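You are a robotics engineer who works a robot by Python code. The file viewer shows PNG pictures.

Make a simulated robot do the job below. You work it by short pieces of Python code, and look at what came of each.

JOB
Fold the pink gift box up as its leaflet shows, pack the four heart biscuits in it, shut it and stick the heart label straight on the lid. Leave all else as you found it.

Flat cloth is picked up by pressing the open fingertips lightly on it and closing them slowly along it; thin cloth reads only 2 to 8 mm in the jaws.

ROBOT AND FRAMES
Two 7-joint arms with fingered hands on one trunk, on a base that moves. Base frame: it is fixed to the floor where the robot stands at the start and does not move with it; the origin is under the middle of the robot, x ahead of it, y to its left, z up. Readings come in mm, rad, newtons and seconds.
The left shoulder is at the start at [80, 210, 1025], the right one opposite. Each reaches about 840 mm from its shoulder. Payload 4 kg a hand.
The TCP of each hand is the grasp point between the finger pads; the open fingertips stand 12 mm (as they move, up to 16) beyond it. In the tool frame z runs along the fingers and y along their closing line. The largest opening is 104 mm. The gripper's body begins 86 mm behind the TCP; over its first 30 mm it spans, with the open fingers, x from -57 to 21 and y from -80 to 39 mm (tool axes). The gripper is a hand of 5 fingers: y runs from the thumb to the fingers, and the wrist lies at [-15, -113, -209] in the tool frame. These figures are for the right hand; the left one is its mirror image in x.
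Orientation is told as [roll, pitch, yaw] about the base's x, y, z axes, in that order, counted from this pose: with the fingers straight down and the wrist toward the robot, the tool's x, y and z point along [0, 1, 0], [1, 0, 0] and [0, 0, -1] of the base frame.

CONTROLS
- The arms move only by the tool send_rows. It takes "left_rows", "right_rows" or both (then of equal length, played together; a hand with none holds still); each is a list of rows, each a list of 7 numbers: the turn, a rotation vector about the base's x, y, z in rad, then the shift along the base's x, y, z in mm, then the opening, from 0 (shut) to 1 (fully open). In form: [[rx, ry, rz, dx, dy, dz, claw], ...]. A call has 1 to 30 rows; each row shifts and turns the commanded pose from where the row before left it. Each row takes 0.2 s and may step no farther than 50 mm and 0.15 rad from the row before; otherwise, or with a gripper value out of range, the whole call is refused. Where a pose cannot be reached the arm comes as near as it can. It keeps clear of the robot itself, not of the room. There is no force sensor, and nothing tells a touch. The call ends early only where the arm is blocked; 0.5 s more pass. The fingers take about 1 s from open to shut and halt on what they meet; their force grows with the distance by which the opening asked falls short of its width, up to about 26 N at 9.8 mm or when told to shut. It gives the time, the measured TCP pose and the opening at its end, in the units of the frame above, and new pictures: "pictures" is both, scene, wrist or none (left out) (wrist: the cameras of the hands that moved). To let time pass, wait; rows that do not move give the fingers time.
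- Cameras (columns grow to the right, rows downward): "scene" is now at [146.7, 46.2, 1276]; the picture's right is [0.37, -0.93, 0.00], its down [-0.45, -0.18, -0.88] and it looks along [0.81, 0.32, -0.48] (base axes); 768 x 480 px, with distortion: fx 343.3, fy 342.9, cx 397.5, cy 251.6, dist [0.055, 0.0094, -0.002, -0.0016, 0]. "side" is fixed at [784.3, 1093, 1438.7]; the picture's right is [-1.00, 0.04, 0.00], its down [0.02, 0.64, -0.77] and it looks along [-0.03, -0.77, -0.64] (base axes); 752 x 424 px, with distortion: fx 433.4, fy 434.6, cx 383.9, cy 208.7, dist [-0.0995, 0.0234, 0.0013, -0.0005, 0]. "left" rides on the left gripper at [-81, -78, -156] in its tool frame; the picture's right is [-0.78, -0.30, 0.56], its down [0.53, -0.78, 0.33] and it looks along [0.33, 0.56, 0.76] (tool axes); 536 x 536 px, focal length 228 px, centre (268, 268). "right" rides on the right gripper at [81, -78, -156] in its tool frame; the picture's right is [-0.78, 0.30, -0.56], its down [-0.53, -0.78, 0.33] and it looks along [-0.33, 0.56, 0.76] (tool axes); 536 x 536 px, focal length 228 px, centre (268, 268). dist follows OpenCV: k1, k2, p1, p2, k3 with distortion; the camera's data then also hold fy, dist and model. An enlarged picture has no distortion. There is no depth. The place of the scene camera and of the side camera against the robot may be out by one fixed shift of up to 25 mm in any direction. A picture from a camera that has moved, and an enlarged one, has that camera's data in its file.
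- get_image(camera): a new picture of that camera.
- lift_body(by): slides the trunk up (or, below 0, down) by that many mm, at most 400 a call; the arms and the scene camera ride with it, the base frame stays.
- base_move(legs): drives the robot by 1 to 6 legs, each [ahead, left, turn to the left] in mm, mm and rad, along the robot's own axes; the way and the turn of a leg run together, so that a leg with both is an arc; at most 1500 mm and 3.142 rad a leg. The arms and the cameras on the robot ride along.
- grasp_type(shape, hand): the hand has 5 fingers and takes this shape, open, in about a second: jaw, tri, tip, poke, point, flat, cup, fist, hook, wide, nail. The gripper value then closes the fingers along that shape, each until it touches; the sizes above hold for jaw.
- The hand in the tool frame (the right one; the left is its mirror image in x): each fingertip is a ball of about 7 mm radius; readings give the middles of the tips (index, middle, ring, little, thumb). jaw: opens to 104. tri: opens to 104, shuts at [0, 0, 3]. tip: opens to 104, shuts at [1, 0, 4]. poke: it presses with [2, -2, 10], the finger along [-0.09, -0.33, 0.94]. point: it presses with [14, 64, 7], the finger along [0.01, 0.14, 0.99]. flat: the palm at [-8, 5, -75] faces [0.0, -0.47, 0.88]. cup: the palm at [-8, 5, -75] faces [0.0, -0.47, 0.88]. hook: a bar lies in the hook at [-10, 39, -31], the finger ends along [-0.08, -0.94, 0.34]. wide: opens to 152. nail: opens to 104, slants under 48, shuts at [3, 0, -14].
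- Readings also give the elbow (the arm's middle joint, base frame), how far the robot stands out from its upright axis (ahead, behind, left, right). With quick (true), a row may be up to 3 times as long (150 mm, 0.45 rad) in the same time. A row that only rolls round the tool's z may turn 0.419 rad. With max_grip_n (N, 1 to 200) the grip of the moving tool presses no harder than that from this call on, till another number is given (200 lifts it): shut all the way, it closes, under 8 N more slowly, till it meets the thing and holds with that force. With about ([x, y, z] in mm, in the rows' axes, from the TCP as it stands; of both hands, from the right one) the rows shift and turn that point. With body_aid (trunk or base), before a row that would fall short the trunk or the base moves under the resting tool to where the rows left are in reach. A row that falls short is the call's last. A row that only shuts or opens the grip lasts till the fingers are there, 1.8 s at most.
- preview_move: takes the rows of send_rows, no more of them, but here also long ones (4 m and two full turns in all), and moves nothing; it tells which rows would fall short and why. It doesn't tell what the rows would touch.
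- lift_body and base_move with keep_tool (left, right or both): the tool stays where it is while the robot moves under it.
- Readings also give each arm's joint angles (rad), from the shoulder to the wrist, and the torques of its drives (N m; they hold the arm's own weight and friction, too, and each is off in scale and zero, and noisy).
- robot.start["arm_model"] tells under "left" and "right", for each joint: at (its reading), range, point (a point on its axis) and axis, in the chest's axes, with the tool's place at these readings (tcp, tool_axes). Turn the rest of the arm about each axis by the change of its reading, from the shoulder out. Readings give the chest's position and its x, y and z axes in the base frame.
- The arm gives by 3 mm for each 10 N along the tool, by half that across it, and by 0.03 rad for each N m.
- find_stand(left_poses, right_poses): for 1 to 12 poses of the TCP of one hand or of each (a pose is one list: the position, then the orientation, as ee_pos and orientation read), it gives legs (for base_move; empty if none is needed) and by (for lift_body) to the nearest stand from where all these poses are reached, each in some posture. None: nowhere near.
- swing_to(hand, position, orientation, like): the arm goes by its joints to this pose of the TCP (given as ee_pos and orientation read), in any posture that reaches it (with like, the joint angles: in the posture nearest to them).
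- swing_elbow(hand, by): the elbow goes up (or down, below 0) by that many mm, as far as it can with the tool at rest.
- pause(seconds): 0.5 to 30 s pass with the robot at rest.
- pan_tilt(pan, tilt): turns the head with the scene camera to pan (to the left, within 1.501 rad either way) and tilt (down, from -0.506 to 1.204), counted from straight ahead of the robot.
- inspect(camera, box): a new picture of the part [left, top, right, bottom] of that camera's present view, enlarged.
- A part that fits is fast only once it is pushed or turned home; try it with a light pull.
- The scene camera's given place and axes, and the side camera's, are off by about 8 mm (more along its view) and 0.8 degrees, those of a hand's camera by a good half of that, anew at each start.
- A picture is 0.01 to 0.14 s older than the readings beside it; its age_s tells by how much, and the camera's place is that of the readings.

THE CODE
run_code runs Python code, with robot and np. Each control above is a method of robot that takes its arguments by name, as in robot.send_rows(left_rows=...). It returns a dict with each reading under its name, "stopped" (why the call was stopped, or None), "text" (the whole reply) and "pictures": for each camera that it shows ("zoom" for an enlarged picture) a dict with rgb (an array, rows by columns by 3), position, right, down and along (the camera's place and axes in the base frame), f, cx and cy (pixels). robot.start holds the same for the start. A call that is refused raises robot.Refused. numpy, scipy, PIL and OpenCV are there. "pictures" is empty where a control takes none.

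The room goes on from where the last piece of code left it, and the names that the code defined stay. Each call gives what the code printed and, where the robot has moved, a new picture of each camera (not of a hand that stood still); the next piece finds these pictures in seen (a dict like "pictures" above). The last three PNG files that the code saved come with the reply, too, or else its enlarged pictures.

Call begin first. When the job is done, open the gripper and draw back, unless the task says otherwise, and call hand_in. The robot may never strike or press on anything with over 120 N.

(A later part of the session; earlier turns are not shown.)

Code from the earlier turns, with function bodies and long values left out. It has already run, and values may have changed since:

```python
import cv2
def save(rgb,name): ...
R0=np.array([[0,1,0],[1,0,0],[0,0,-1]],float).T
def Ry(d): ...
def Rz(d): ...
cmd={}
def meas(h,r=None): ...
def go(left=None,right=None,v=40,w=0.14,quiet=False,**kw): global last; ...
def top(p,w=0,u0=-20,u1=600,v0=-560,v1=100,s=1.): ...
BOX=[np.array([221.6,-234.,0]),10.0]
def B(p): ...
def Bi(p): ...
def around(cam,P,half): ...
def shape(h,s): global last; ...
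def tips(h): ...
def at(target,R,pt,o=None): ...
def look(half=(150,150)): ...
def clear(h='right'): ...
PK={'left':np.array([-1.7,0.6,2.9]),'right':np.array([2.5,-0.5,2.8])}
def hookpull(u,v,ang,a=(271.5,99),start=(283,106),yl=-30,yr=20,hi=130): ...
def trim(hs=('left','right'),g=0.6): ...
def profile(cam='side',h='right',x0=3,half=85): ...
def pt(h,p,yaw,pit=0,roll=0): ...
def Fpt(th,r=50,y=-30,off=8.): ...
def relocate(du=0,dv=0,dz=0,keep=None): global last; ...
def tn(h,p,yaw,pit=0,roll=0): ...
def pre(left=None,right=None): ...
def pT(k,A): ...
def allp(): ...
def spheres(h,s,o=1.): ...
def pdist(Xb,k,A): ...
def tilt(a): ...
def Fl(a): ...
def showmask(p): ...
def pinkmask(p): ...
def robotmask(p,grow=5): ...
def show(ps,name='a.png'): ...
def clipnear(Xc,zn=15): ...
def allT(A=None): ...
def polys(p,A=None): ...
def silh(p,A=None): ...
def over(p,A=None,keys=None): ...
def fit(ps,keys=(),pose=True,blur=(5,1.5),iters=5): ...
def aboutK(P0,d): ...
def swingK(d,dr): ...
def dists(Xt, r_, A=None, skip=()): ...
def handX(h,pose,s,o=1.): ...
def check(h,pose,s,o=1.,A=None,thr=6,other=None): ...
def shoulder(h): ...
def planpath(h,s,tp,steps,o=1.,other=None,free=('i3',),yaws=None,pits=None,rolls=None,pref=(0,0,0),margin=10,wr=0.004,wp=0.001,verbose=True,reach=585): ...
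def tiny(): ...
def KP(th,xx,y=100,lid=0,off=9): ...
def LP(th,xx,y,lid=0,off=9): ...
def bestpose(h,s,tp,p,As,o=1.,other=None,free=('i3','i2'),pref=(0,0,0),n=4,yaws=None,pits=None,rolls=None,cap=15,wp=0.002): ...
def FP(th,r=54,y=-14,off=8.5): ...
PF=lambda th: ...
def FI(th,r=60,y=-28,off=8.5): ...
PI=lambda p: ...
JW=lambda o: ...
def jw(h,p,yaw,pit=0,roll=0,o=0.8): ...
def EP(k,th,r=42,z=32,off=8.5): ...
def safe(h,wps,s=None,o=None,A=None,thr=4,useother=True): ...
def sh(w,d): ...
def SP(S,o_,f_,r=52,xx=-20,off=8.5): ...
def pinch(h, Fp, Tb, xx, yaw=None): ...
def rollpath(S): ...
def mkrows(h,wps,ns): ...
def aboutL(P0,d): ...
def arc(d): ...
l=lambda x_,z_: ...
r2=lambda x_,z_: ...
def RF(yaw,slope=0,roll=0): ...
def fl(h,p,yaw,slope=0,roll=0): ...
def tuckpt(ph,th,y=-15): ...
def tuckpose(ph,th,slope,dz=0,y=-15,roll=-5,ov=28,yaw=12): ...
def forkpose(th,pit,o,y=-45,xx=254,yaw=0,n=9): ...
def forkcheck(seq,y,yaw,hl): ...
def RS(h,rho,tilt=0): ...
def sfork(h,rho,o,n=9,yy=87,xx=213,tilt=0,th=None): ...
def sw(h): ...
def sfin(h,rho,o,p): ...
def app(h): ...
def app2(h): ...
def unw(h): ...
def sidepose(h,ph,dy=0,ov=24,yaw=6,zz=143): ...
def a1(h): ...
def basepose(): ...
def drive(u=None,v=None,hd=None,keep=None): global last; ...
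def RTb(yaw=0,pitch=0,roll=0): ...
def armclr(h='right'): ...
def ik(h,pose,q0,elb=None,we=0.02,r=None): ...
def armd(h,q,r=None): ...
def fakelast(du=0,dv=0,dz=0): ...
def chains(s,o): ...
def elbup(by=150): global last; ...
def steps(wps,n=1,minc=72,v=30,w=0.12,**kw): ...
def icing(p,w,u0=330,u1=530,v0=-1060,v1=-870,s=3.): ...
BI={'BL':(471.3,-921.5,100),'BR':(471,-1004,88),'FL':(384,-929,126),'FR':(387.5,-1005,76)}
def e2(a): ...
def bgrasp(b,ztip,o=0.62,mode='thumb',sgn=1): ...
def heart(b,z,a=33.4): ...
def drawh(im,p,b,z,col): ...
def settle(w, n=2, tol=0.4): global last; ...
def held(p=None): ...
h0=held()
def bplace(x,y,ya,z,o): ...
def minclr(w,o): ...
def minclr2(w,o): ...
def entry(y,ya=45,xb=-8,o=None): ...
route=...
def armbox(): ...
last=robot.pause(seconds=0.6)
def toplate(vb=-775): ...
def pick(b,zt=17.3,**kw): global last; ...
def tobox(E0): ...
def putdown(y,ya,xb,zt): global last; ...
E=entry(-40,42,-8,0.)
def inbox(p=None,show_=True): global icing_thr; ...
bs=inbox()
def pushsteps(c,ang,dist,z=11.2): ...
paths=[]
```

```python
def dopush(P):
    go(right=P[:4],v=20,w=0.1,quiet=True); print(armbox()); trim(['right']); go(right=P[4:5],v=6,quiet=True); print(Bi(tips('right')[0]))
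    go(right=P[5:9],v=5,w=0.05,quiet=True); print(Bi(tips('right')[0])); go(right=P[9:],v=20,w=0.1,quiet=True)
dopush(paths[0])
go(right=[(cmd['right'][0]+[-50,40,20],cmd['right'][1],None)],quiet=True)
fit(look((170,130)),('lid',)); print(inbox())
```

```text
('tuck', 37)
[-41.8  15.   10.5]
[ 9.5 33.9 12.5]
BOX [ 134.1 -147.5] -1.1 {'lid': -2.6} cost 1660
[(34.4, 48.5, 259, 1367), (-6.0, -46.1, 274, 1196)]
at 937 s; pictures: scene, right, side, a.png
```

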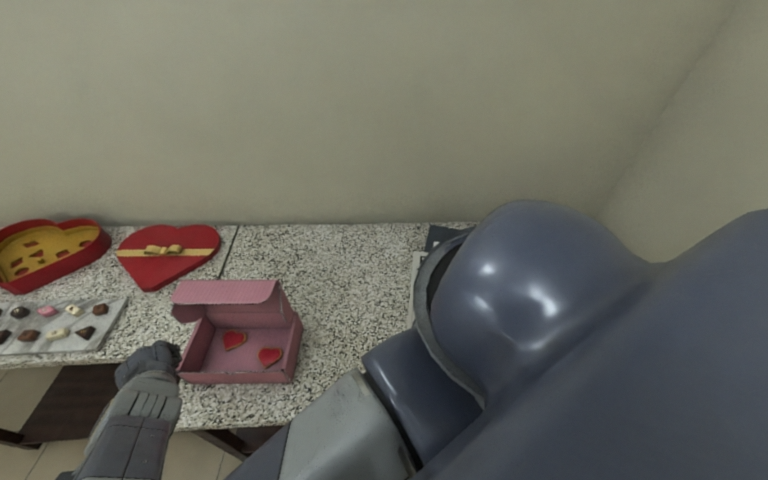

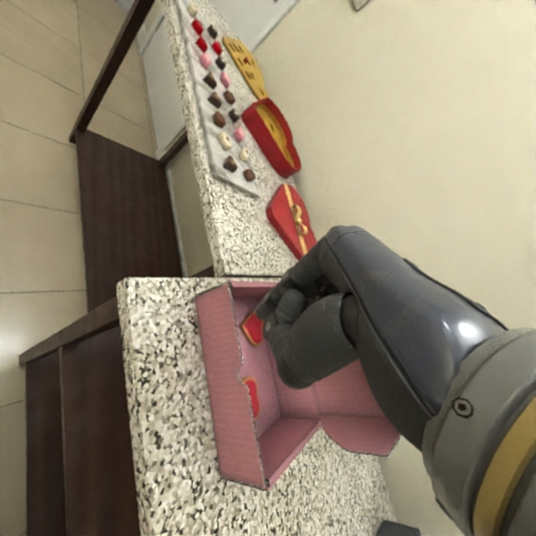

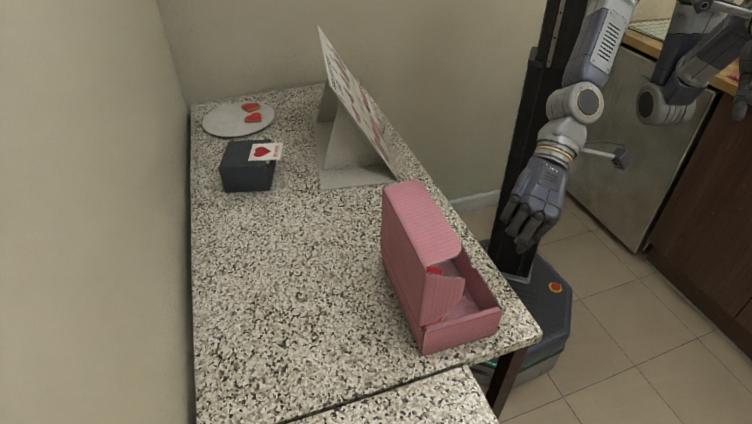

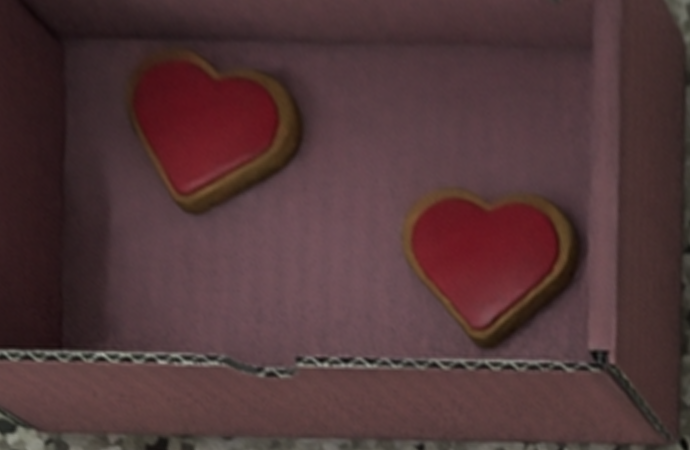

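```python
def pushsteps2(c,ang,dist,side,z=11.2):
    d=e2(ang); p0=np.array([c[0],c[1],z])-d*(28.9/np.cos(np.radians(45-abs(ang))))
    a=p0-d*3; a[1]+=5*side
    return [a+[-25,0,105],a+[-4,0,80],a+[0,0,45],a+[0,0,18],a,p0,p0+d*dist*0.33,p0+d*dist*0.66,p0+d*dist,p0+d*(dist-5)+[0,0,20],p0+d*(dist-12)+[0,0,55],p0+d*(dist-40)+[0,0,90],p0+[-25,0,115]]
S=pushsteps2((-6.0,-46.1),-15,50,1)
P=planpath('right','poke',PK['right'],[({},s) for s in S],yaws=np.arange(10,96,7.5),pits=np.arange(-40,21,7.5),rolls=np.arange(-30,31,7.5),pref=(50,-10,0),margin=8,free=('i3',),wr=0.01)
safe('right',P,thr=3); pre(right=P)
dopush(P)
go(right=[(cmd['right'][0]+[-50,70,20],cmd['right'][1],None)],quiet=True)
fit(look((170,130)),('lid',)); print(inbox())
```

```text
{} [-66. -32. 116.] [70.  -2.5  0. ] 
{} [-45. -32.  91.] [70.  -2.5  0. ] 
{} [-41. -32.  56.] [70.  -2.5  0. ] 
{} [-41. -32.  29.] [77.5  5.   0. ] 
{} [-41. -32.  11.] [85.  -2.5  0. ] i3-base:1 t1-F:5 cuff-fR:4 wrist-fR:4 i3-table:4
{} [-38. -37.  11.] [77.5  5.   0. ] i3-base:1 t1-F:4 wrist-fR:5 i3-table:4
{} [-22. -42.  11.] [70.   5.  -7.5] i3-base:1 i3-table:4
{} [ -6. -46.  11.] [ 62.5  -2.5 -15. ] i3-base:1 i3-table:4
{} [ 10. -50.  11.] [ 55.   -2.5 -15. ] i3-base:1 i3-table:4
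{} [  5. -49.  31.] [ 55.   -2.5 -15. ] 
{} [ -2. -47.  66.] [ 55. -10. -15.] 
{} [-29. -40. 101.] [ 55. -10. -15.] 
{} [-63. -37. 126.] [ 55. -10. -15.] 
safe right ['4:i3-base:1', '5:i3-base:1', '6:i3-base:1', '7:i3-base:1', '8:i3-base:1']
['every row is in reach']
('tuck', 34)
[-40.6 -31.9  11. ]
[ 10.5 -49.9   9.3]
BOX [ 133.9 -147.3] -1.18 {'lid': -2.7} cost 1327
[(34.0, 48.2, 272, 1389), (32.3, -64.3, 320, 1078)]
at 949 s; pictures: scene, right, side, a.png
```

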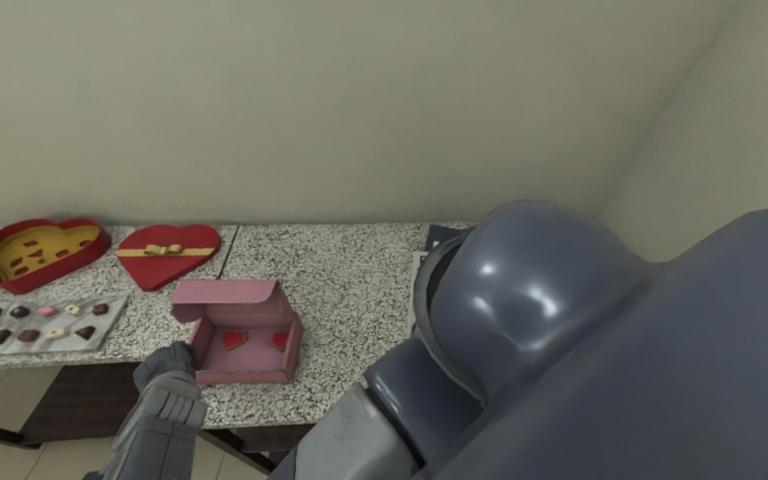

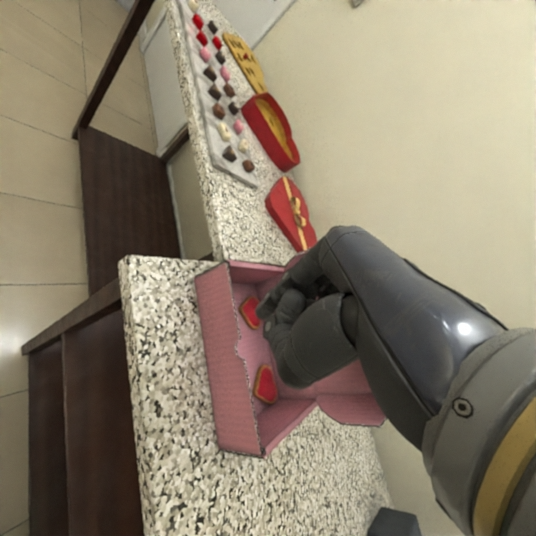

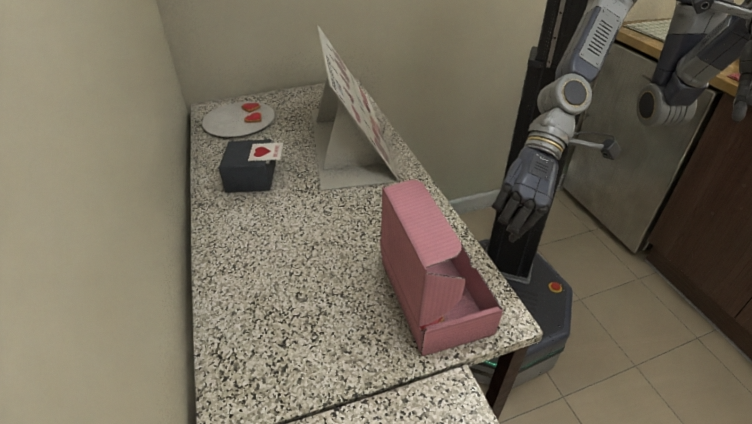

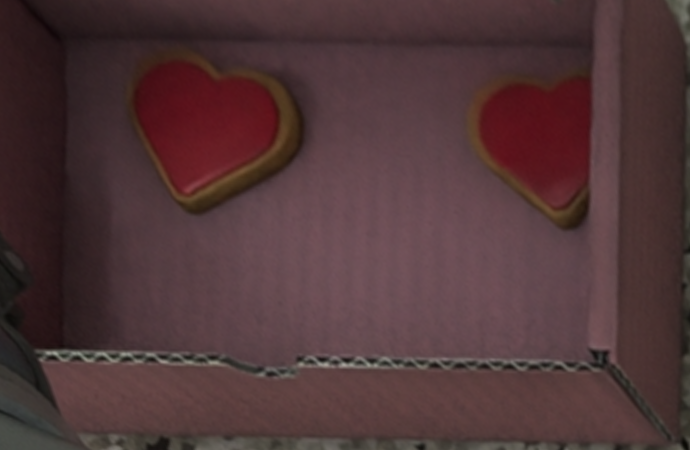

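```python
za=around('right',B([30,-50,10]),70); print(inbox(za,False))
shape('right','tri'); go(right=[(cmd['right'][0],cmd['right'][1],0.62)],quiet=True)
toplate(-790)
w_=bgrasp(BI['FR'],115); steps([(w_[0]+[10,25,10],w_[1],0.62)],n=2); elbup(80)
za=around('right',[400,-980,16],80); save(za['rgb'],'a.png'); print(icing(za,16.5))
```

```text
[(30.7, 46.4, 36, 1014), (33.0, -67.7, 302, 1471)]
[  41. -230.  148.] leaflet 294 wall 599 elbow [-357. -412.  453.] wrist [-105. -322.  315.] [-1.7  1.2  2.3  1.9 -0.2 -0.1 -1.2]
[ 111. -342.  169.] leaflet 176 wall 598 elbow [-319. -391.  411.] wrist [ -26. -423.  351.] [-1.5  1.1  2.4  2.1  0.  -0.6 -1.2]
[ 328. -402.  209.] leaflet 117 wall 597 elbow [ -54. -298.  405.] wrist [ 203. -453.  407.] [-0.4  1.1  1.7  1.7 -0.5 -1.  -0.9]
[ 440. -606.  198.] leaflet 159 wall 553 elbow [ 112. -384.  432.] wrist [ 327. -593.  408.] [ 0.3  1.2  1.6  1.3 -0.9 -0.9 -0.6]
base [-323.1 -782.3   50.1] z 544 t 960.7
elb None leaflet 207 wall 250 elbow [ 146. -698.  545.] wrist [ 326. -896.  407.] [ 0.4  1.5  2.1  1.3 -1.1 -0.6 -0.9]
[ 421. -943.  163.] leaflet 178 wall 241 elbow [ 146. -698.  523.] wrist [ 321. -890.  372.] [ 0.4  1.5  2.1  1.3 -1.5 -0.4 -0.2]
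[ 407. -978.  130.] leaflet 145 wall 229 elbow [ 135. -702.  458.] wrist [ 335. -892.  339.] [ 0.4  1.3  1.9  1.1 -1.8 -0.6  0.6]
elb None leaflet 172 wall 228 elbow [ 169. -738.  538.] wrist [ 335. -892.  339.] [ 0.5  1.5  2.3  1.1 -2.6 -0.3  1. ]
[(384.0, -927.1, 126.0, 1537.0), (387.6, -1003.2, 76.0, 1534.0)]
at 967 s; pictures: scene, right, left, side, a.png
```

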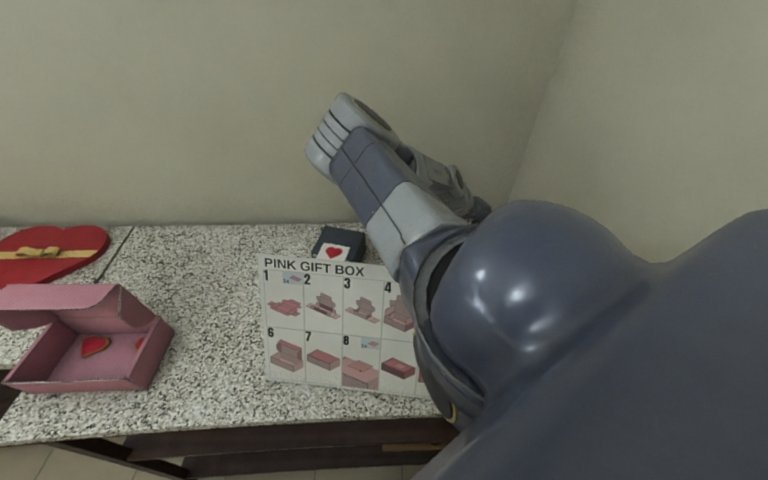

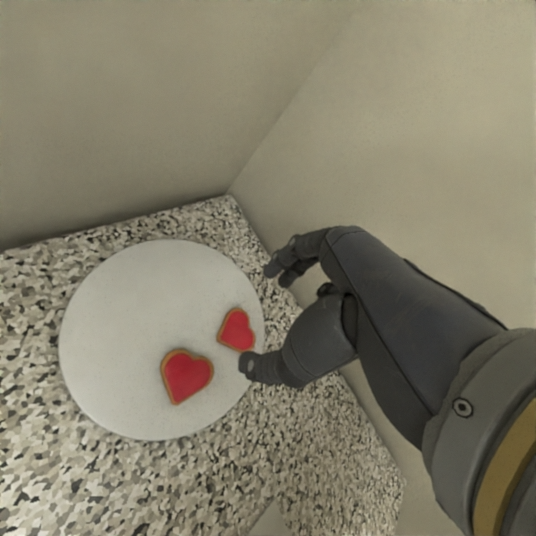

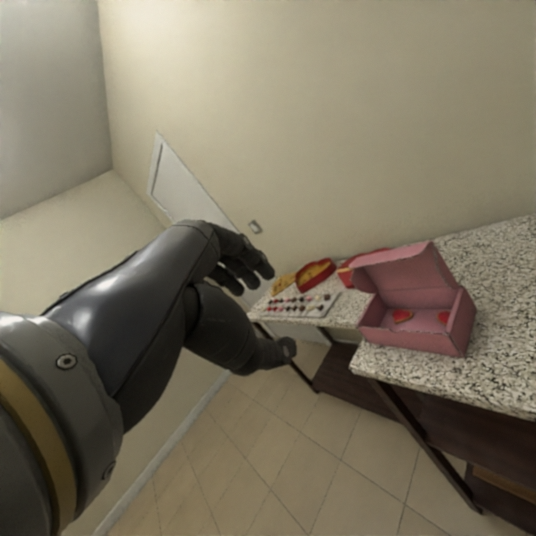

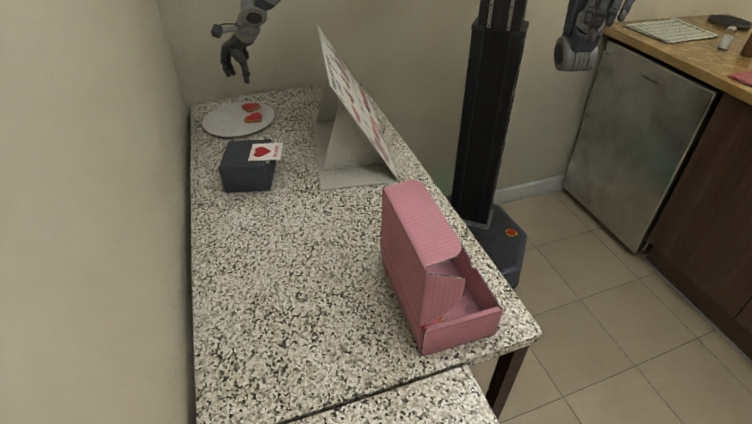

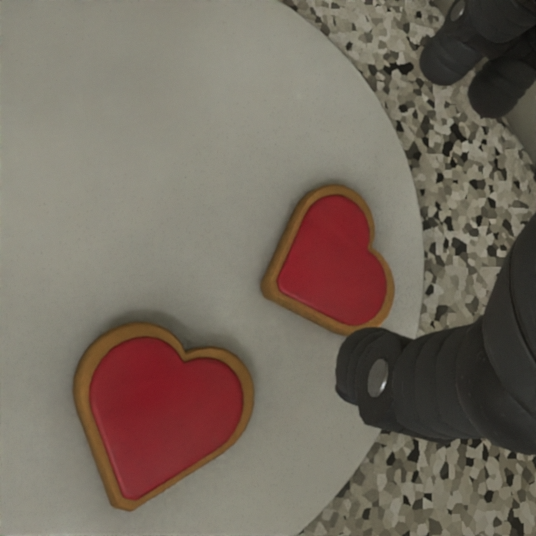

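```python
b=(387.6,-1003.7,76)
steps([bgrasp(b,80),bgrasp(b,55)],v=20); elbup(60)
def pick(b,zt=17.0,**kw):
    global last
    g=lambda z,o=0.62: bgrasp(b,z,o,**kw)
    steps([g(40),g(28)],v=20); trim(['right'])
    settle(g(20)); go(right=[g(zt)],v=2,quiet=True)
    e=tips('right')[[0,1,4],2].min()-(zt-0.3)
    if e>0.6: go(right=[g(zt-min(e,1.5))],v=2,quiet=True)
    print(tips('right')[[0,1,4]],armclr())
    last=robot.send_rows(right_rows=[[0,0,0,0,0,0,0.0]],max_grip_n=8); cmd['right'][2]=0.; last=robot.pause(seconds=0.8)
    print(last['right_finger_gap'],last['right_fingertips'])
    go(right=[(cmd['right'][0]+[0,0,16],cmd['right'][1],0.)],v=4,quiet=True); last=robot.pause(seconds=1.5); print(last['right_finger_gap'],last['right_fingertips'])
    P,R=meas('right'); zs=around('side',P+[0,0,-8],40); save(zs['rgb'],'b.png'); h1=held(); save(np.hstack([h0['rgb'],h1['rgb']]),'a.png')
pick(b)
```

```text
[  395. -1003.    86.] leaflet 138 wall 207 elbow [ 169. -749.  494.] wrist [ 324. -914.  295.] [ 0.5  1.4  2.3  1.  -2.4 -0.3  0.9]
[  393. -1004.    60.] leaflet 117 wall 205 elbow [ 163. -751.  464.] wrist [ 323. -915.  269.] [ 0.5  1.3  2.2  1.  -2.3 -0.3  0.9]
elb None leaflet 126 wall 205 elbow [ 175. -770.  488.] wrist [ 321. -915.  270.] [ 0.6  1.3  2.4  1.  -2.8 -0.3  1.2]
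[  394. -1002.    44.] leaflet 113 wall 207 elbow [ 169. -769.  469.] wrist [ 322. -914.  254.] [ 0.6  1.3  2.3  0.9 -2.7 -0.3  1.2]
[  393. -1003.    33.] leaflet 106 wall 206 elbow [ 167. -771.  457.] wrist [ 322. -914.  243.] [ 0.6  1.2  2.3  0.9 -2.7 -0.3  1.2]
at [-0.3 -0.2 -0.4]
[[  421.1 -1032.7    15.4]
 [  406.6 -1042.     15.1]
 [  373.6  -968.9    15.8]] leaflet 89 wall 207 elbow [ 155. -766.  432.] wrist [ 321. -914.  230.]
43.5 [[8.1, 27.2, 4.2], [-8.8, 27.4, 4.0], [-24.7, -7.3, -58.7], [-36.4, -7.8, -64.5], [0.1, -31.7, 3.6]]
41.9 [[8.7, 26.1, 3.8], [-8.8, 27.4, 4.0], [-24.5, -5.0, -64.7], [-36.5, -4.9, -70.8], [0.1, -31.7, 3.6]]
at 978 s; pictures: scene, right, side, b.png, a.png
```

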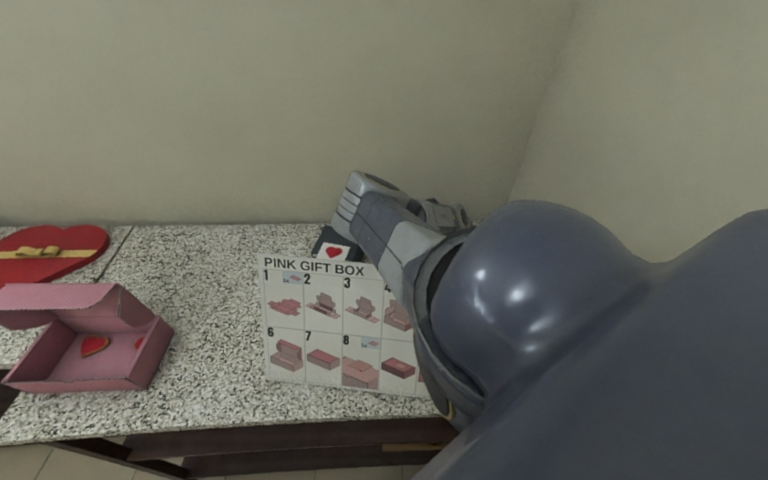

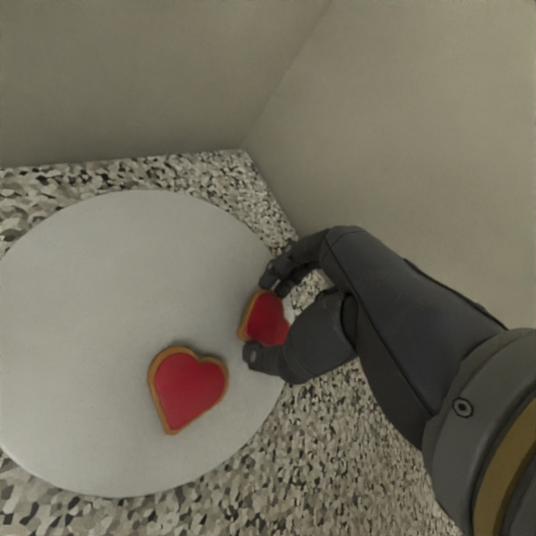

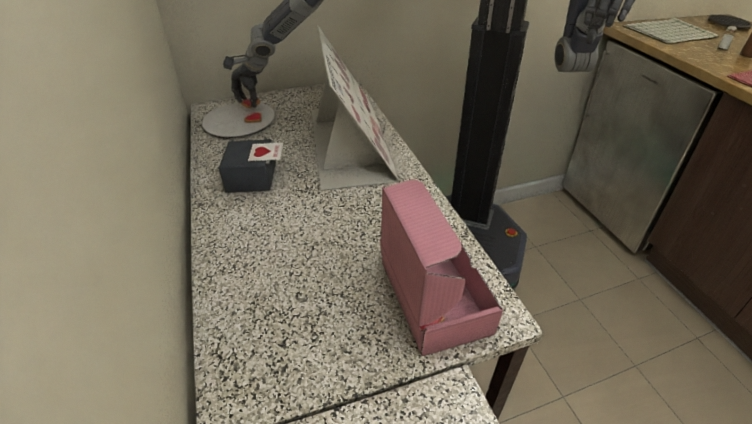

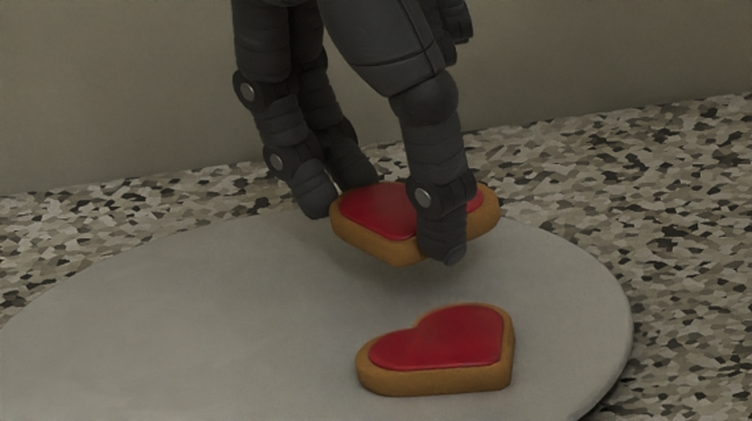

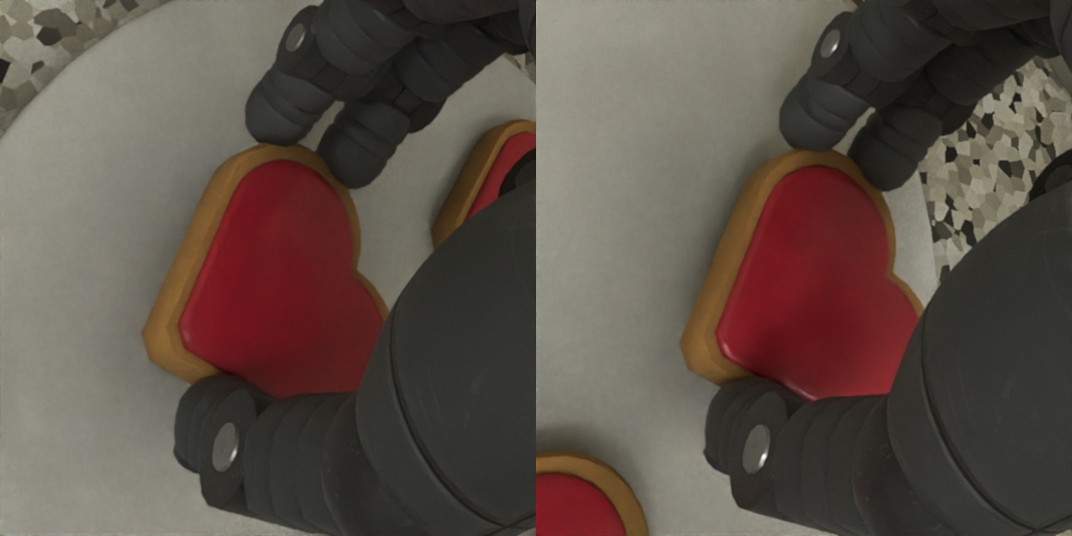

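```python
def entry(y,ya=45,xb=-8,o=None):
    f=lambda x,z,pit,a=ya: at(B([x,y,z]),Rz(BOX[1])@Ry(pit)@Rz(a)@R0,[0,0,3.7],o)
    if xb>-15: return [f(-80,135,-22),f(-45,113,-22),f(xb-20,92,-20),f(xb,68,-12),f(xb+2,48,-5),f(xb,28,0)]
    return [f(-80,135,-22,48),f(-45,113,-22,50),f(-27,92,-19,52),f(-12,68,-11,ya-5),f(xb+4,48,-5,ya-2),f(xb+1,28,-1)]
for ya,xb in ((58,-19),(60,-21),(63,-22)):
    print([minclr2(w_,0.45) for w_ in entry(-38,ya,xb)], minclr2(bplace(xb,-38,ya,11,0.54),0.54))
tobox(entry(-38,60,-20,0.)[0]); putdown(-38,60,-20,10.8)
```

```text
['58 t3-F', '28 t3-F', '15 l0-tuck', '18 t2-F', '15 t2-F', '12 palm-fR'] 9 t1-F
['58 t3-F', '28 t3-F', '15 l0-tuck', '19 t2-F', '14 t2-F', '11 t2-F'] 8 t1-F
['58 t3-F', '28 t3-F', '15 l0-tuck', '21 palm-tuck', '15 t2-F', '11 palm-fR'] 9 t1-F
[  394. -1002.   107.] leaflet 148 wall 206 elbow [ 165. -739.  503.] wrist [ 322. -914.  316.] [ 0.5  1.4  2.2  1.1 -2.3 -0.3  0.7]
[ 443. -899.  199.] leaflet 214 wall 259 elbow [ 162. -742.  613.] wrist [ 327. -887.  408.] [ 0.5  1.8  2.4  1.3 -1.3 -0.3 -1. ]
elb None leaflet 215 wall 258 elbow [ 166. -760.  627.] wrist [ 328. -888.  408.] [ 0.6  1.8  2.5  1.3 -1.4 -0.3 -1.1]
base [-325.8 -494.3   50.7] z 546 t 984.5
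[ 327. -401.  209.] leaflet 118 wall 589 elbow [  14. -296.  583.] wrist [ 203. -451.  407.] [-0.2  1.7  2.2  1.7 -0.6 -0.7 -1.6]
[ 106. -340.  169.] leaflet 180 wall 588 elbow [-266. -313.  506.] wrist [ -33. -419.  350.] [-1.2  1.4  2.5  2.1  0.3 -0.7 -1.9]
[  35. -232.  152.] leaflet 293 wall 587 elbow [-349. -396.  486.] wrist [-109. -326.  319.] [-1.6  1.3  2.3  1.8  0.5 -0.1 -2. ]
right pos [  49.3 -186.7  138.3] err [-2.5 -3.1 -0.1] rot err [ 0.1 -0.1 -0. ] gap 41.9 q [-1.45, 1.31, 2.27, 1.67, 0.44, -0.11, -2.04] elb [-321.6 -364.6  479.7]
('eFR', 179) 41.9
safe right []
right pos [ 113.5 -186.    30.4] err [-0.6 -1.1 -1.3] rot err [ 0.2 -0.4  0. ] gap 42.0 q [-0.77, 1.21, 2.36, 1.34, -0.23, -0.61, -1.84] elb [-147.9 -283.8  454.1]
('fR', 43) 42.0
right pos [ 111.4 -185.6   14.5] err [-1.7 -0.7  0. ] rot err [ 0.1 -0.3 -0. ] gap 42.0 q [-0.81, 1.12, 2.29, 1.28, -0.24, -0.62, -1.7] elb [-157.6 -292.6  427. ]
[[-15.8 -12.5   9.8]
 [ -0.4 -20.7  10.7]
 [-37.8 -66.   11.3]]
[[-12.   -4.3  10.6]
 [  3.5 -12.2  10.1]
 [-40.  -70.   11.2]]
right pos [  50.  -185.7  138.4] err [-1.8 -2.1 -0. ] rot err [-0.2 -0.3  0.2] gap 55.7 q [-1.48, 1.26, 2.23, 1.66, 0.01, -0.1, -1.56] elb [-325.7 -376.   468.5]
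BOX [ 134.6 -147. ] -1.25 {'lid': -2.4} cost 1134
at 1000 s; pictures: scene, right, left, side, b.png, a.png
```

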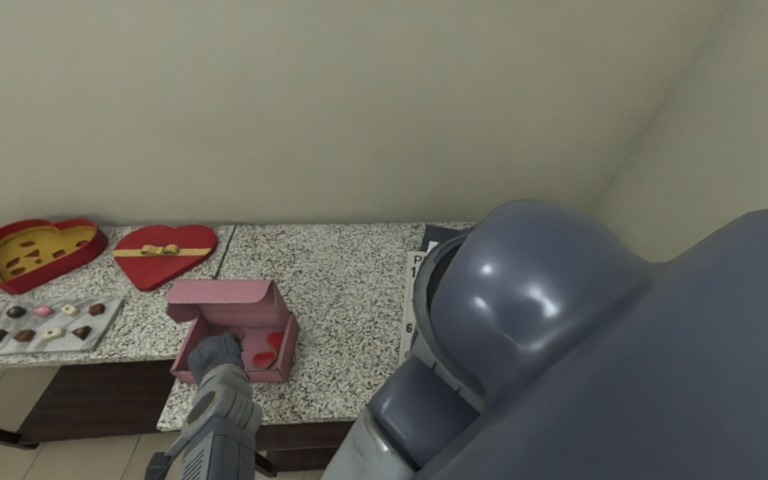

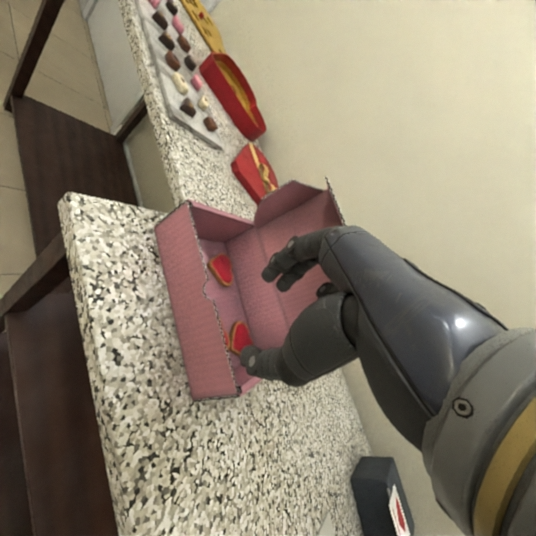

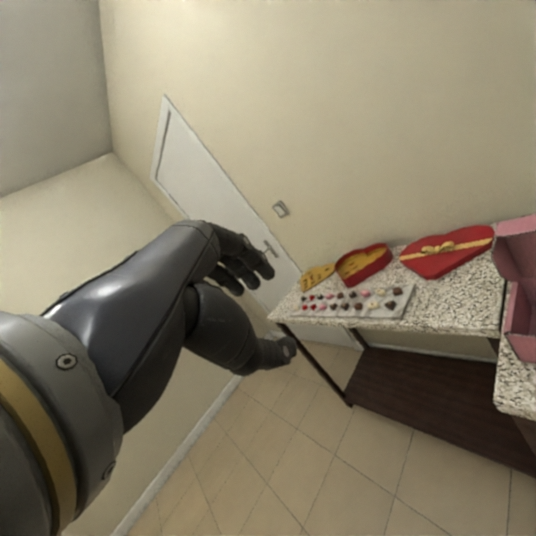

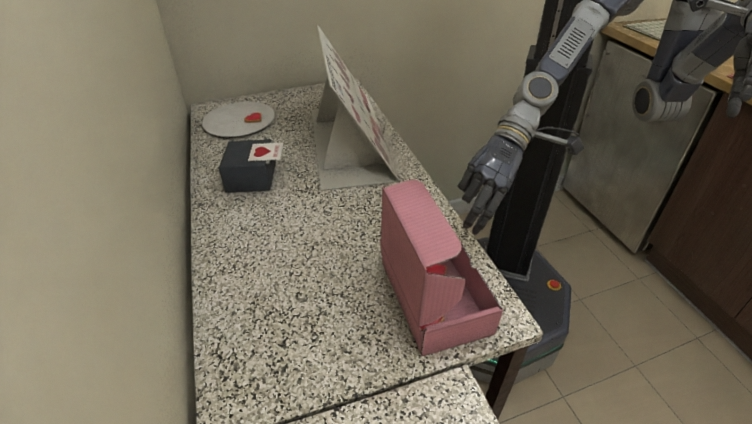

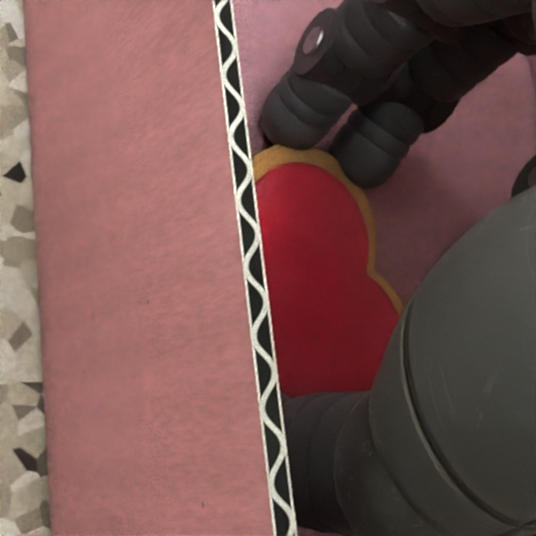

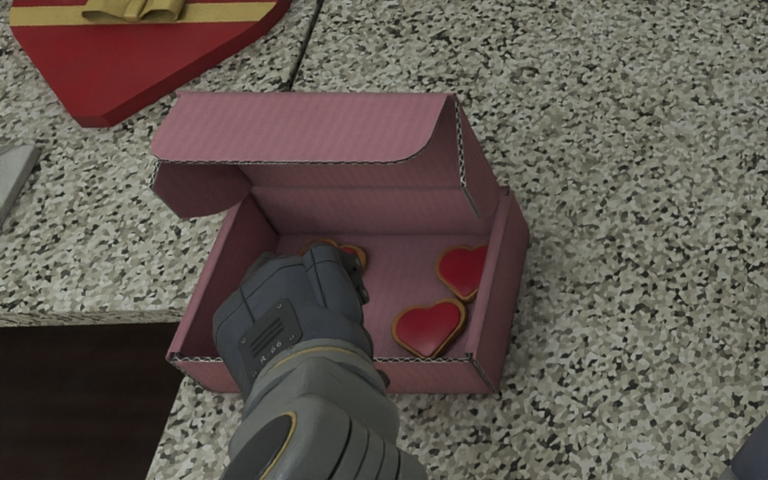

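```python
toplate(-790)
def bgrasp(b,ztip,o=0.62,mode='thumb',sgn=1):
    c=np.array([b[0],b[1],0]); S=c+7.4*e2(b[2])
    if mode=='lobes':
        ya=b[2]-90; return at(c-4.4*e2(b[2])-1*e2(ya)+[0,0,ztip],RTb(ya,0),[0,0,3.7],o+0.07)
    na=b[2]+45*sgn; n=e2(na)
    P=S-(7.5 if mode=='thumb' else 8.35)*n+[0,0,ztip]; ya=(na-180 if mode=='thumb' else na); ya=(ya+180)%360-180
    return at(P,RTb(ya,0),[0,0,3.7],o)
b=(384,-927.6,126); q0=np.array(last['right_joint angles'])
for kw in (dict(mode='thumb'),dict(mode='lobes'),dict(mode='fing',sgn=-1),dict(mode='thumb',sgn=-1)):
    pose=bgrasp(b,17,**kw); o=[]
    for el in ([100,-800,900],[100,-550,620]):
        for qq in (q0,np.array([0.8,1.2,2.4,0.9,-0.5,-0.4,-2.0]),np.array([0.6,1.2,2.3,0.9,-2.7,-0.3,1.6])):
            q,e=ik('right',pose,qq,np.array(el,float),0.01); d=armd('right',q); o.append((round(float(e),1),d[0],np.round(q,1).tolist()))
    print(kw,np.round(pose[0])); [print('   ',x) for x in o]
```

```text
[  39. -232.  150.] leaflet 295 wall 588 elbow [-353. -408.  468.] wrist [-107. -322.  318.] [-1.6  1.3  2.3  1.8  0.1 -0.1 -1.5]
[ 109. -339.  171.] leaflet 181 wall 589 elbow [-302. -354.  455.] wrist [ -27. -419.  353.] [-1.4  1.2  2.4  2.1  0.1 -0.6 -1.5]
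[ 333. -402.  208.] leaflet 120 wall 587 elbow [ -24. -285.  496.] wrist [ 210. -453.  408.] [-0.3  1.4  1.9  1.7 -0.6 -0.8 -1.2]
[ 441. -608.  198.] leaflet 177 wall 549 elbow [ 128. -391.  502.] wrist [ 326. -597.  408.] [ 0.3  1.4  1.9  1.3 -1.  -0.7 -0.7]
base [-316.7 -793.1   50. ] z 547 t 1007.8
elb None leaflet 218 wall 251 elbow [ 167. -759.  621.] wrist [ 331. -895.  408.] [ 0.5  1.8  2.5  1.3 -1.3 -0.3 -1.1]
{'mode': 'thumb'} [ 387. -923.   21.]
    (0.0, 83, [0.6, 1.3, 2.5, 1.1, -0.4, -0.4, -2.0])
    (0.0, 83, [0.6, 1.3, 2.5, 1.1, -0.4, -0.4, -2.0])
    (36.2, 58, [0.5, 1.2, 2.5, 1.1, -2.8, 0.3, 0.6])
    (0.0, 69, [0.5, 1.2, 2.3, 1.1, -0.5, -0.5, -1.6])
    (0.0, 69, [0.5, 1.2, 2.3, 1.1, -0.5, -0.5, -1.6])
    (36.2, 58, [0.5, 1.2, 2.5, 1.1, -2.8, 0.3, 0.6])
{'mode': 'lobes'} [ 386. -932.   21.]
    (0.1, 111, [0.9, 1.3, 2.5, 0.8, -1.2, -0.8, -2.1])
    (0.1, 111, [0.9, 1.3, 2.5, 0.8, -1.2, -0.8, -2.1])
    (0.0, 14, [0.9, 0.6, 0.7, 0.8, -2.8, 1.1, 1.8])
    (0.1, 91, [0.8, 1.1, 2.1, 0.8, -0.7, -1.0, -2.0])
    (0.1, 91, [0.8, 1.1, 2.1, 0.8, -0.7, -1.0, -2.0])
    (0.0, 14, [0.9, 0.6, 0.7, 0.8, -2.8, 1.1, 1.8])
{'mode': 'fing', 'sgn': -1} [ 378. -930.   21.]
    (1.9, 106, [1.2, 1.0, 2.5, 0.1, -1.9, -1.2, -2.1])
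    (1.9, 106, [1.2, 1.0, 2.5, 0.1, -1.9, -1.2, -2.1])
    (1.8, 90, [1.2, 1.0, 0.4, 0.1, -2.8, 1.3, 1.1])
    (1.9, 102, [1.2, 1.0, 1.9, 0.1, -1.2, -1.2, -2.1])
    (1.9, 102, [1.2, 1.0, 1.9, 0.1, -1.2, -1.2, -2.1])
    (1.8, 90, [1.2, 1.0, 0.4, 0.1, -2.8, 1.3, 1.1])
{'mode': 'thumb', 'sgn': -1} [ 378. -929.   21.]
    (0.1, 109, [0.6, 1.1, 2.5, 0.4, -0.0, 1.1, -1.0])
    (0.1, 109, [0.6, 1.1, 2.5, 0.4, -0.0, 1.1, -1.0])
    (0.1, 101, [0.6, 1.1, 2.3, 0.4, -2.8, -1.1, 2.1])
    (0.1, 100, [0.6, 1.1, 2.2, 0.4, 0.4, 1.1, -1.1])
    (0.1, 100, [0.6, 1.1, 2.2, 0.4, 0.4, 1.1, -1.1])
    (0.1, 100, [0.6, 1.1, 2.2, 0.4, -2.8, -1.1, 2.1])
at 1009 s; pictures: scene, right, left, side
```

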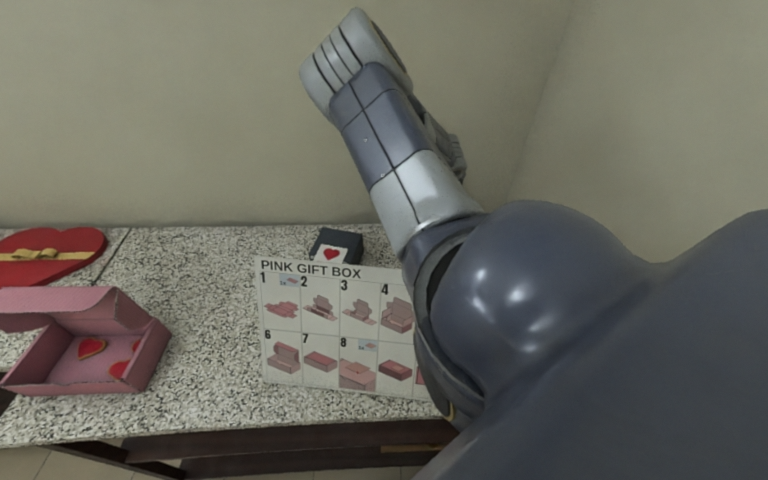

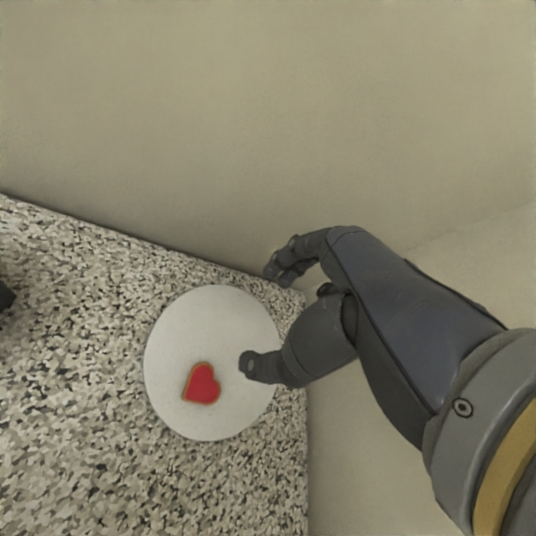

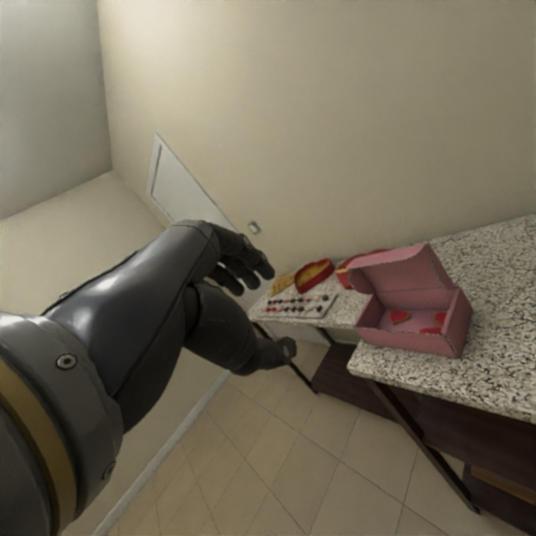

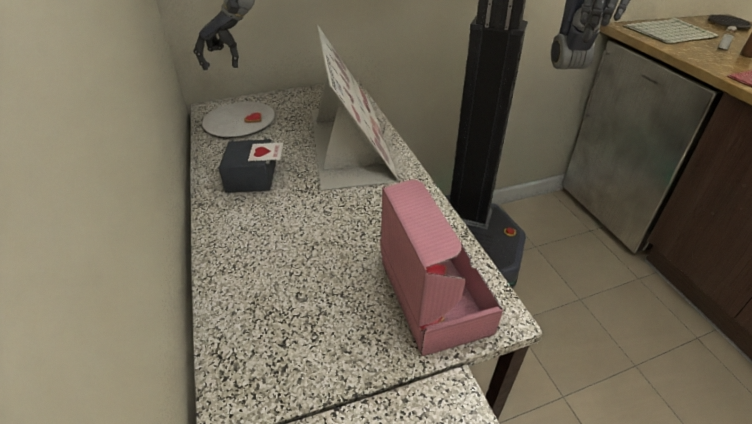

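```python
kw=dict(mode='lobes')
w_=bgrasp(b,135,**kw); steps([(w_[0]+[25,0,0],w_[1],w_[2])],n=2); elbup(80)
za=around('right',[390,-930,16],70); bb=icing(za,16.5); print(bb)
if len(bb)==1 and bb[0][3]>1450: b=bb[0][:3]
steps([bgrasp(b,90,**kw),bgrasp(b,55,**kw)],v=20); elbup(60)
pick(b,**kw)
```

```text
[ 427. -918.  169.] leaflet 171 wall 200 elbow [ 174. -752.  547.] wrist [ 315. -957.  378.] [ 0.5  1.5  2.2  1.3 -0.9 -0.8 -1.6]
[ 410. -932.  139.] leaflet 140 wall 142 elbow [ 188. -803.  511.] wrist [  328. -1015.   349.] [ 0.7  1.4  2.1  1.1 -1.  -1.1 -1.9]
elb None leaflet 140 wall 142 elbow [ 196. -855.  566.] wrist [  328. -1015.   347.] [ 0.9  1.6  2.5  1.1 -1.3 -0.9 -2. ]
[(383.5, -929.1, 126.0, 1545.0)]
[ 384. -931.   94.] leaflet 110 wall 144 elbow [ 194. -834.  519.] wrist [  302. -1013.   303.] [ 0.8  1.4  2.4  1.1 -1.1 -1.  -2.1]
[ 383. -930.   59.] leaflet 118 wall 143 elbow [ 185. -828.  475.] wrist [  301. -1013.   269.] [ 0.8  1.3  2.3  1.  -0.9 -1.  -2.1]
elb None leaflet 117 wall 144 elbow [ 192. -857.  503.] wrist [  301. -1012.   269.] [ 0.9  1.4  2.5  1.  -1.1 -0.9 -2.1]
[ 384. -931.   45.] leaflet 122 wall 143 elbow [ 190. -855.  484.] wrist [  301. -1014.   254.] [ 0.9  1.3  2.5  0.9 -1.1 -0.9 -2.1]
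[ 383. -932.   31.] leaflet 113 wall 143 elbow [ 187. -855.  469.] wrist [  302. -1014.   240.] [ 0.9  1.3  2.4  0.9 -1.1 -0.9 -2.1]
at [ 0.6 -0.7 -0.4]
[[ 414.5 -903.7   17.2]
 [ 425.7 -917.6   17.8]
 [ 350.4 -961.1   18.7]] leaflet 95 wall 141 elbow [ 171. -836.  431.] wrist [  302. -1016.   229.]
50.3 [[9.5, 32.2, 3.7], [-9.0, 31.8, 4.1], [-25.1, -7.6, -60.1], [-36.0, -8.1, -65.9], [0.3, -33.8, 3.3]]
49.9 [[8.4, 30.5, 4.4], [-9.0, 31.8, 4.1], [-25.9, -5.8, -66.5], [-36.5, -4.3, -70.6], [0.3, -33.8, 3.3]]
at 1026 s; pictures: scene, right, side, b.png, a.png
```

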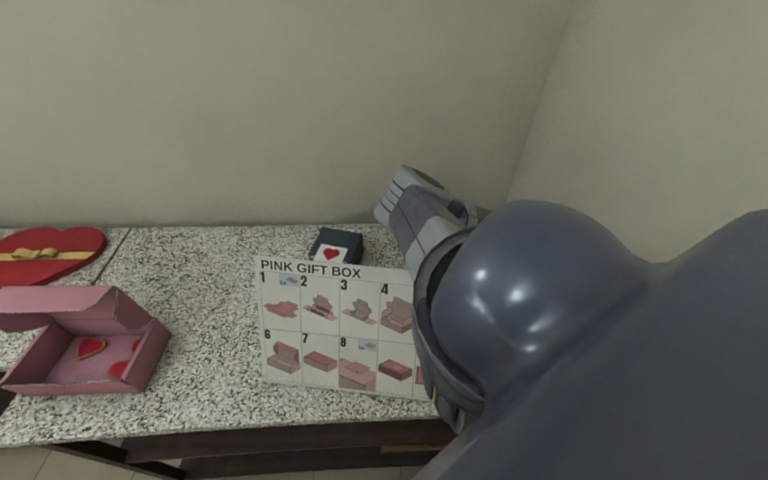

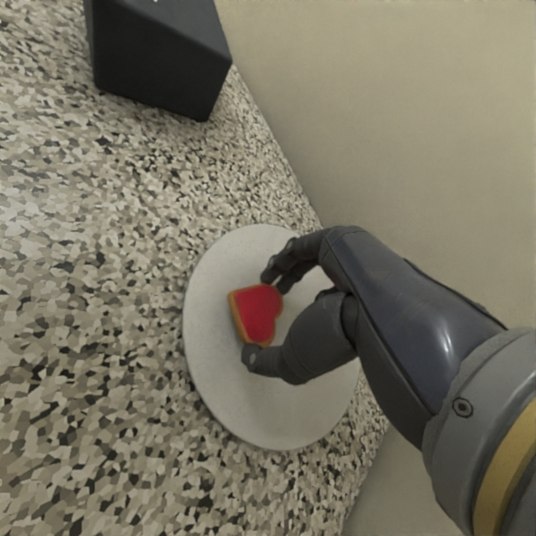

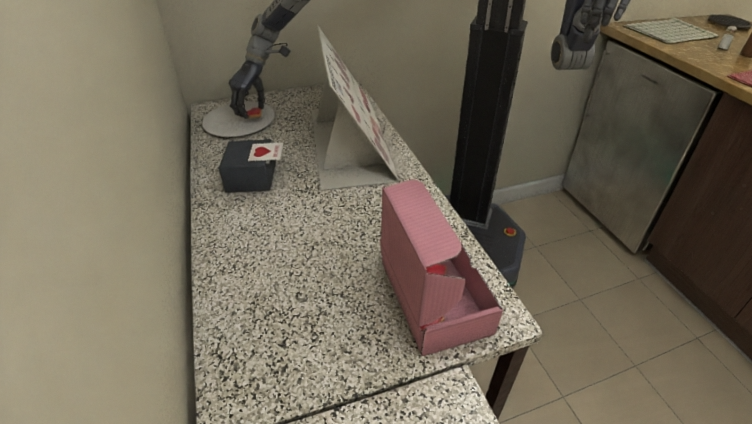

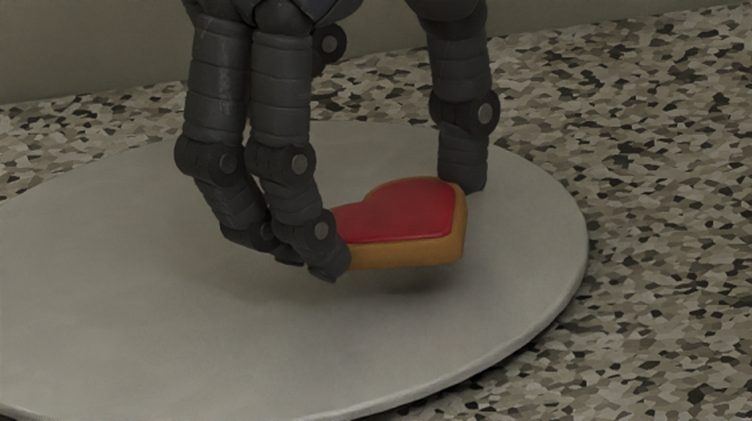

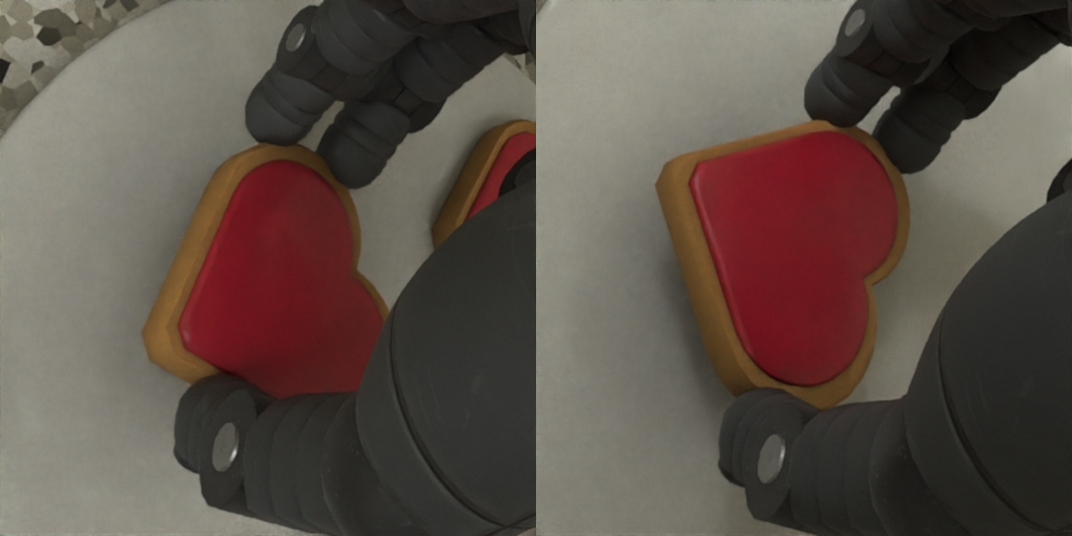

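```python
h2=held()
last=robot.send_rows(right_rows=[[0,0,0,0,0,12,0],[0,0,0,0,0,-12,0]]*2+[[0,0,0,0,15,0,0],[0,0,0,0,-15,0,0]]*2)
last=robot.pause(seconds=4); print(last['right_finger_gap'],last['right_fingertips'])
h1=held(); save(np.hstack([h2['rgb'],h1['rgb']]),'b.png')
print(inbox())
for ya,xb in ((62,-19),(66,-21),(70,-23)):
    print([minclr2(w_,0.52) for w_ in entry(20,ya,xb)], minclr2(bplace(xb,20,ya,11,0.6),0.6))
```

```text
50.1 [[7.8, 32.4, 3.3], [-9.0, 31.8, 4.1], [-25.9, -5.8, -66.5], [-36.5, -4.3, -70.6], [0.3, -33.8, 3.3]]
[(32.4, 47.2, 301, 1428), (-19.9, -41.8, 316, 876)]
['57 m1-tuck', '27 t3-F', '14 l0-tuck', '19 t2-F', '16 t2-F', '14 t2-F'] 11 t1-F
['57 m1-tuck', '27 t3-F', '14 l0-tuck', '19 palm-tuck', '16 t2-F', '10 wrist-tuck'] 9 wrist-tuck
['57 m1-tuck', '27 t3-F', '14 l0-tuck', '17 palm-tuck', '16 cuff-tuck', '6 wrist-tuck'] 4 wrist-tuck
at 1032 s; pictures: scene, side, b.png, a.png
```

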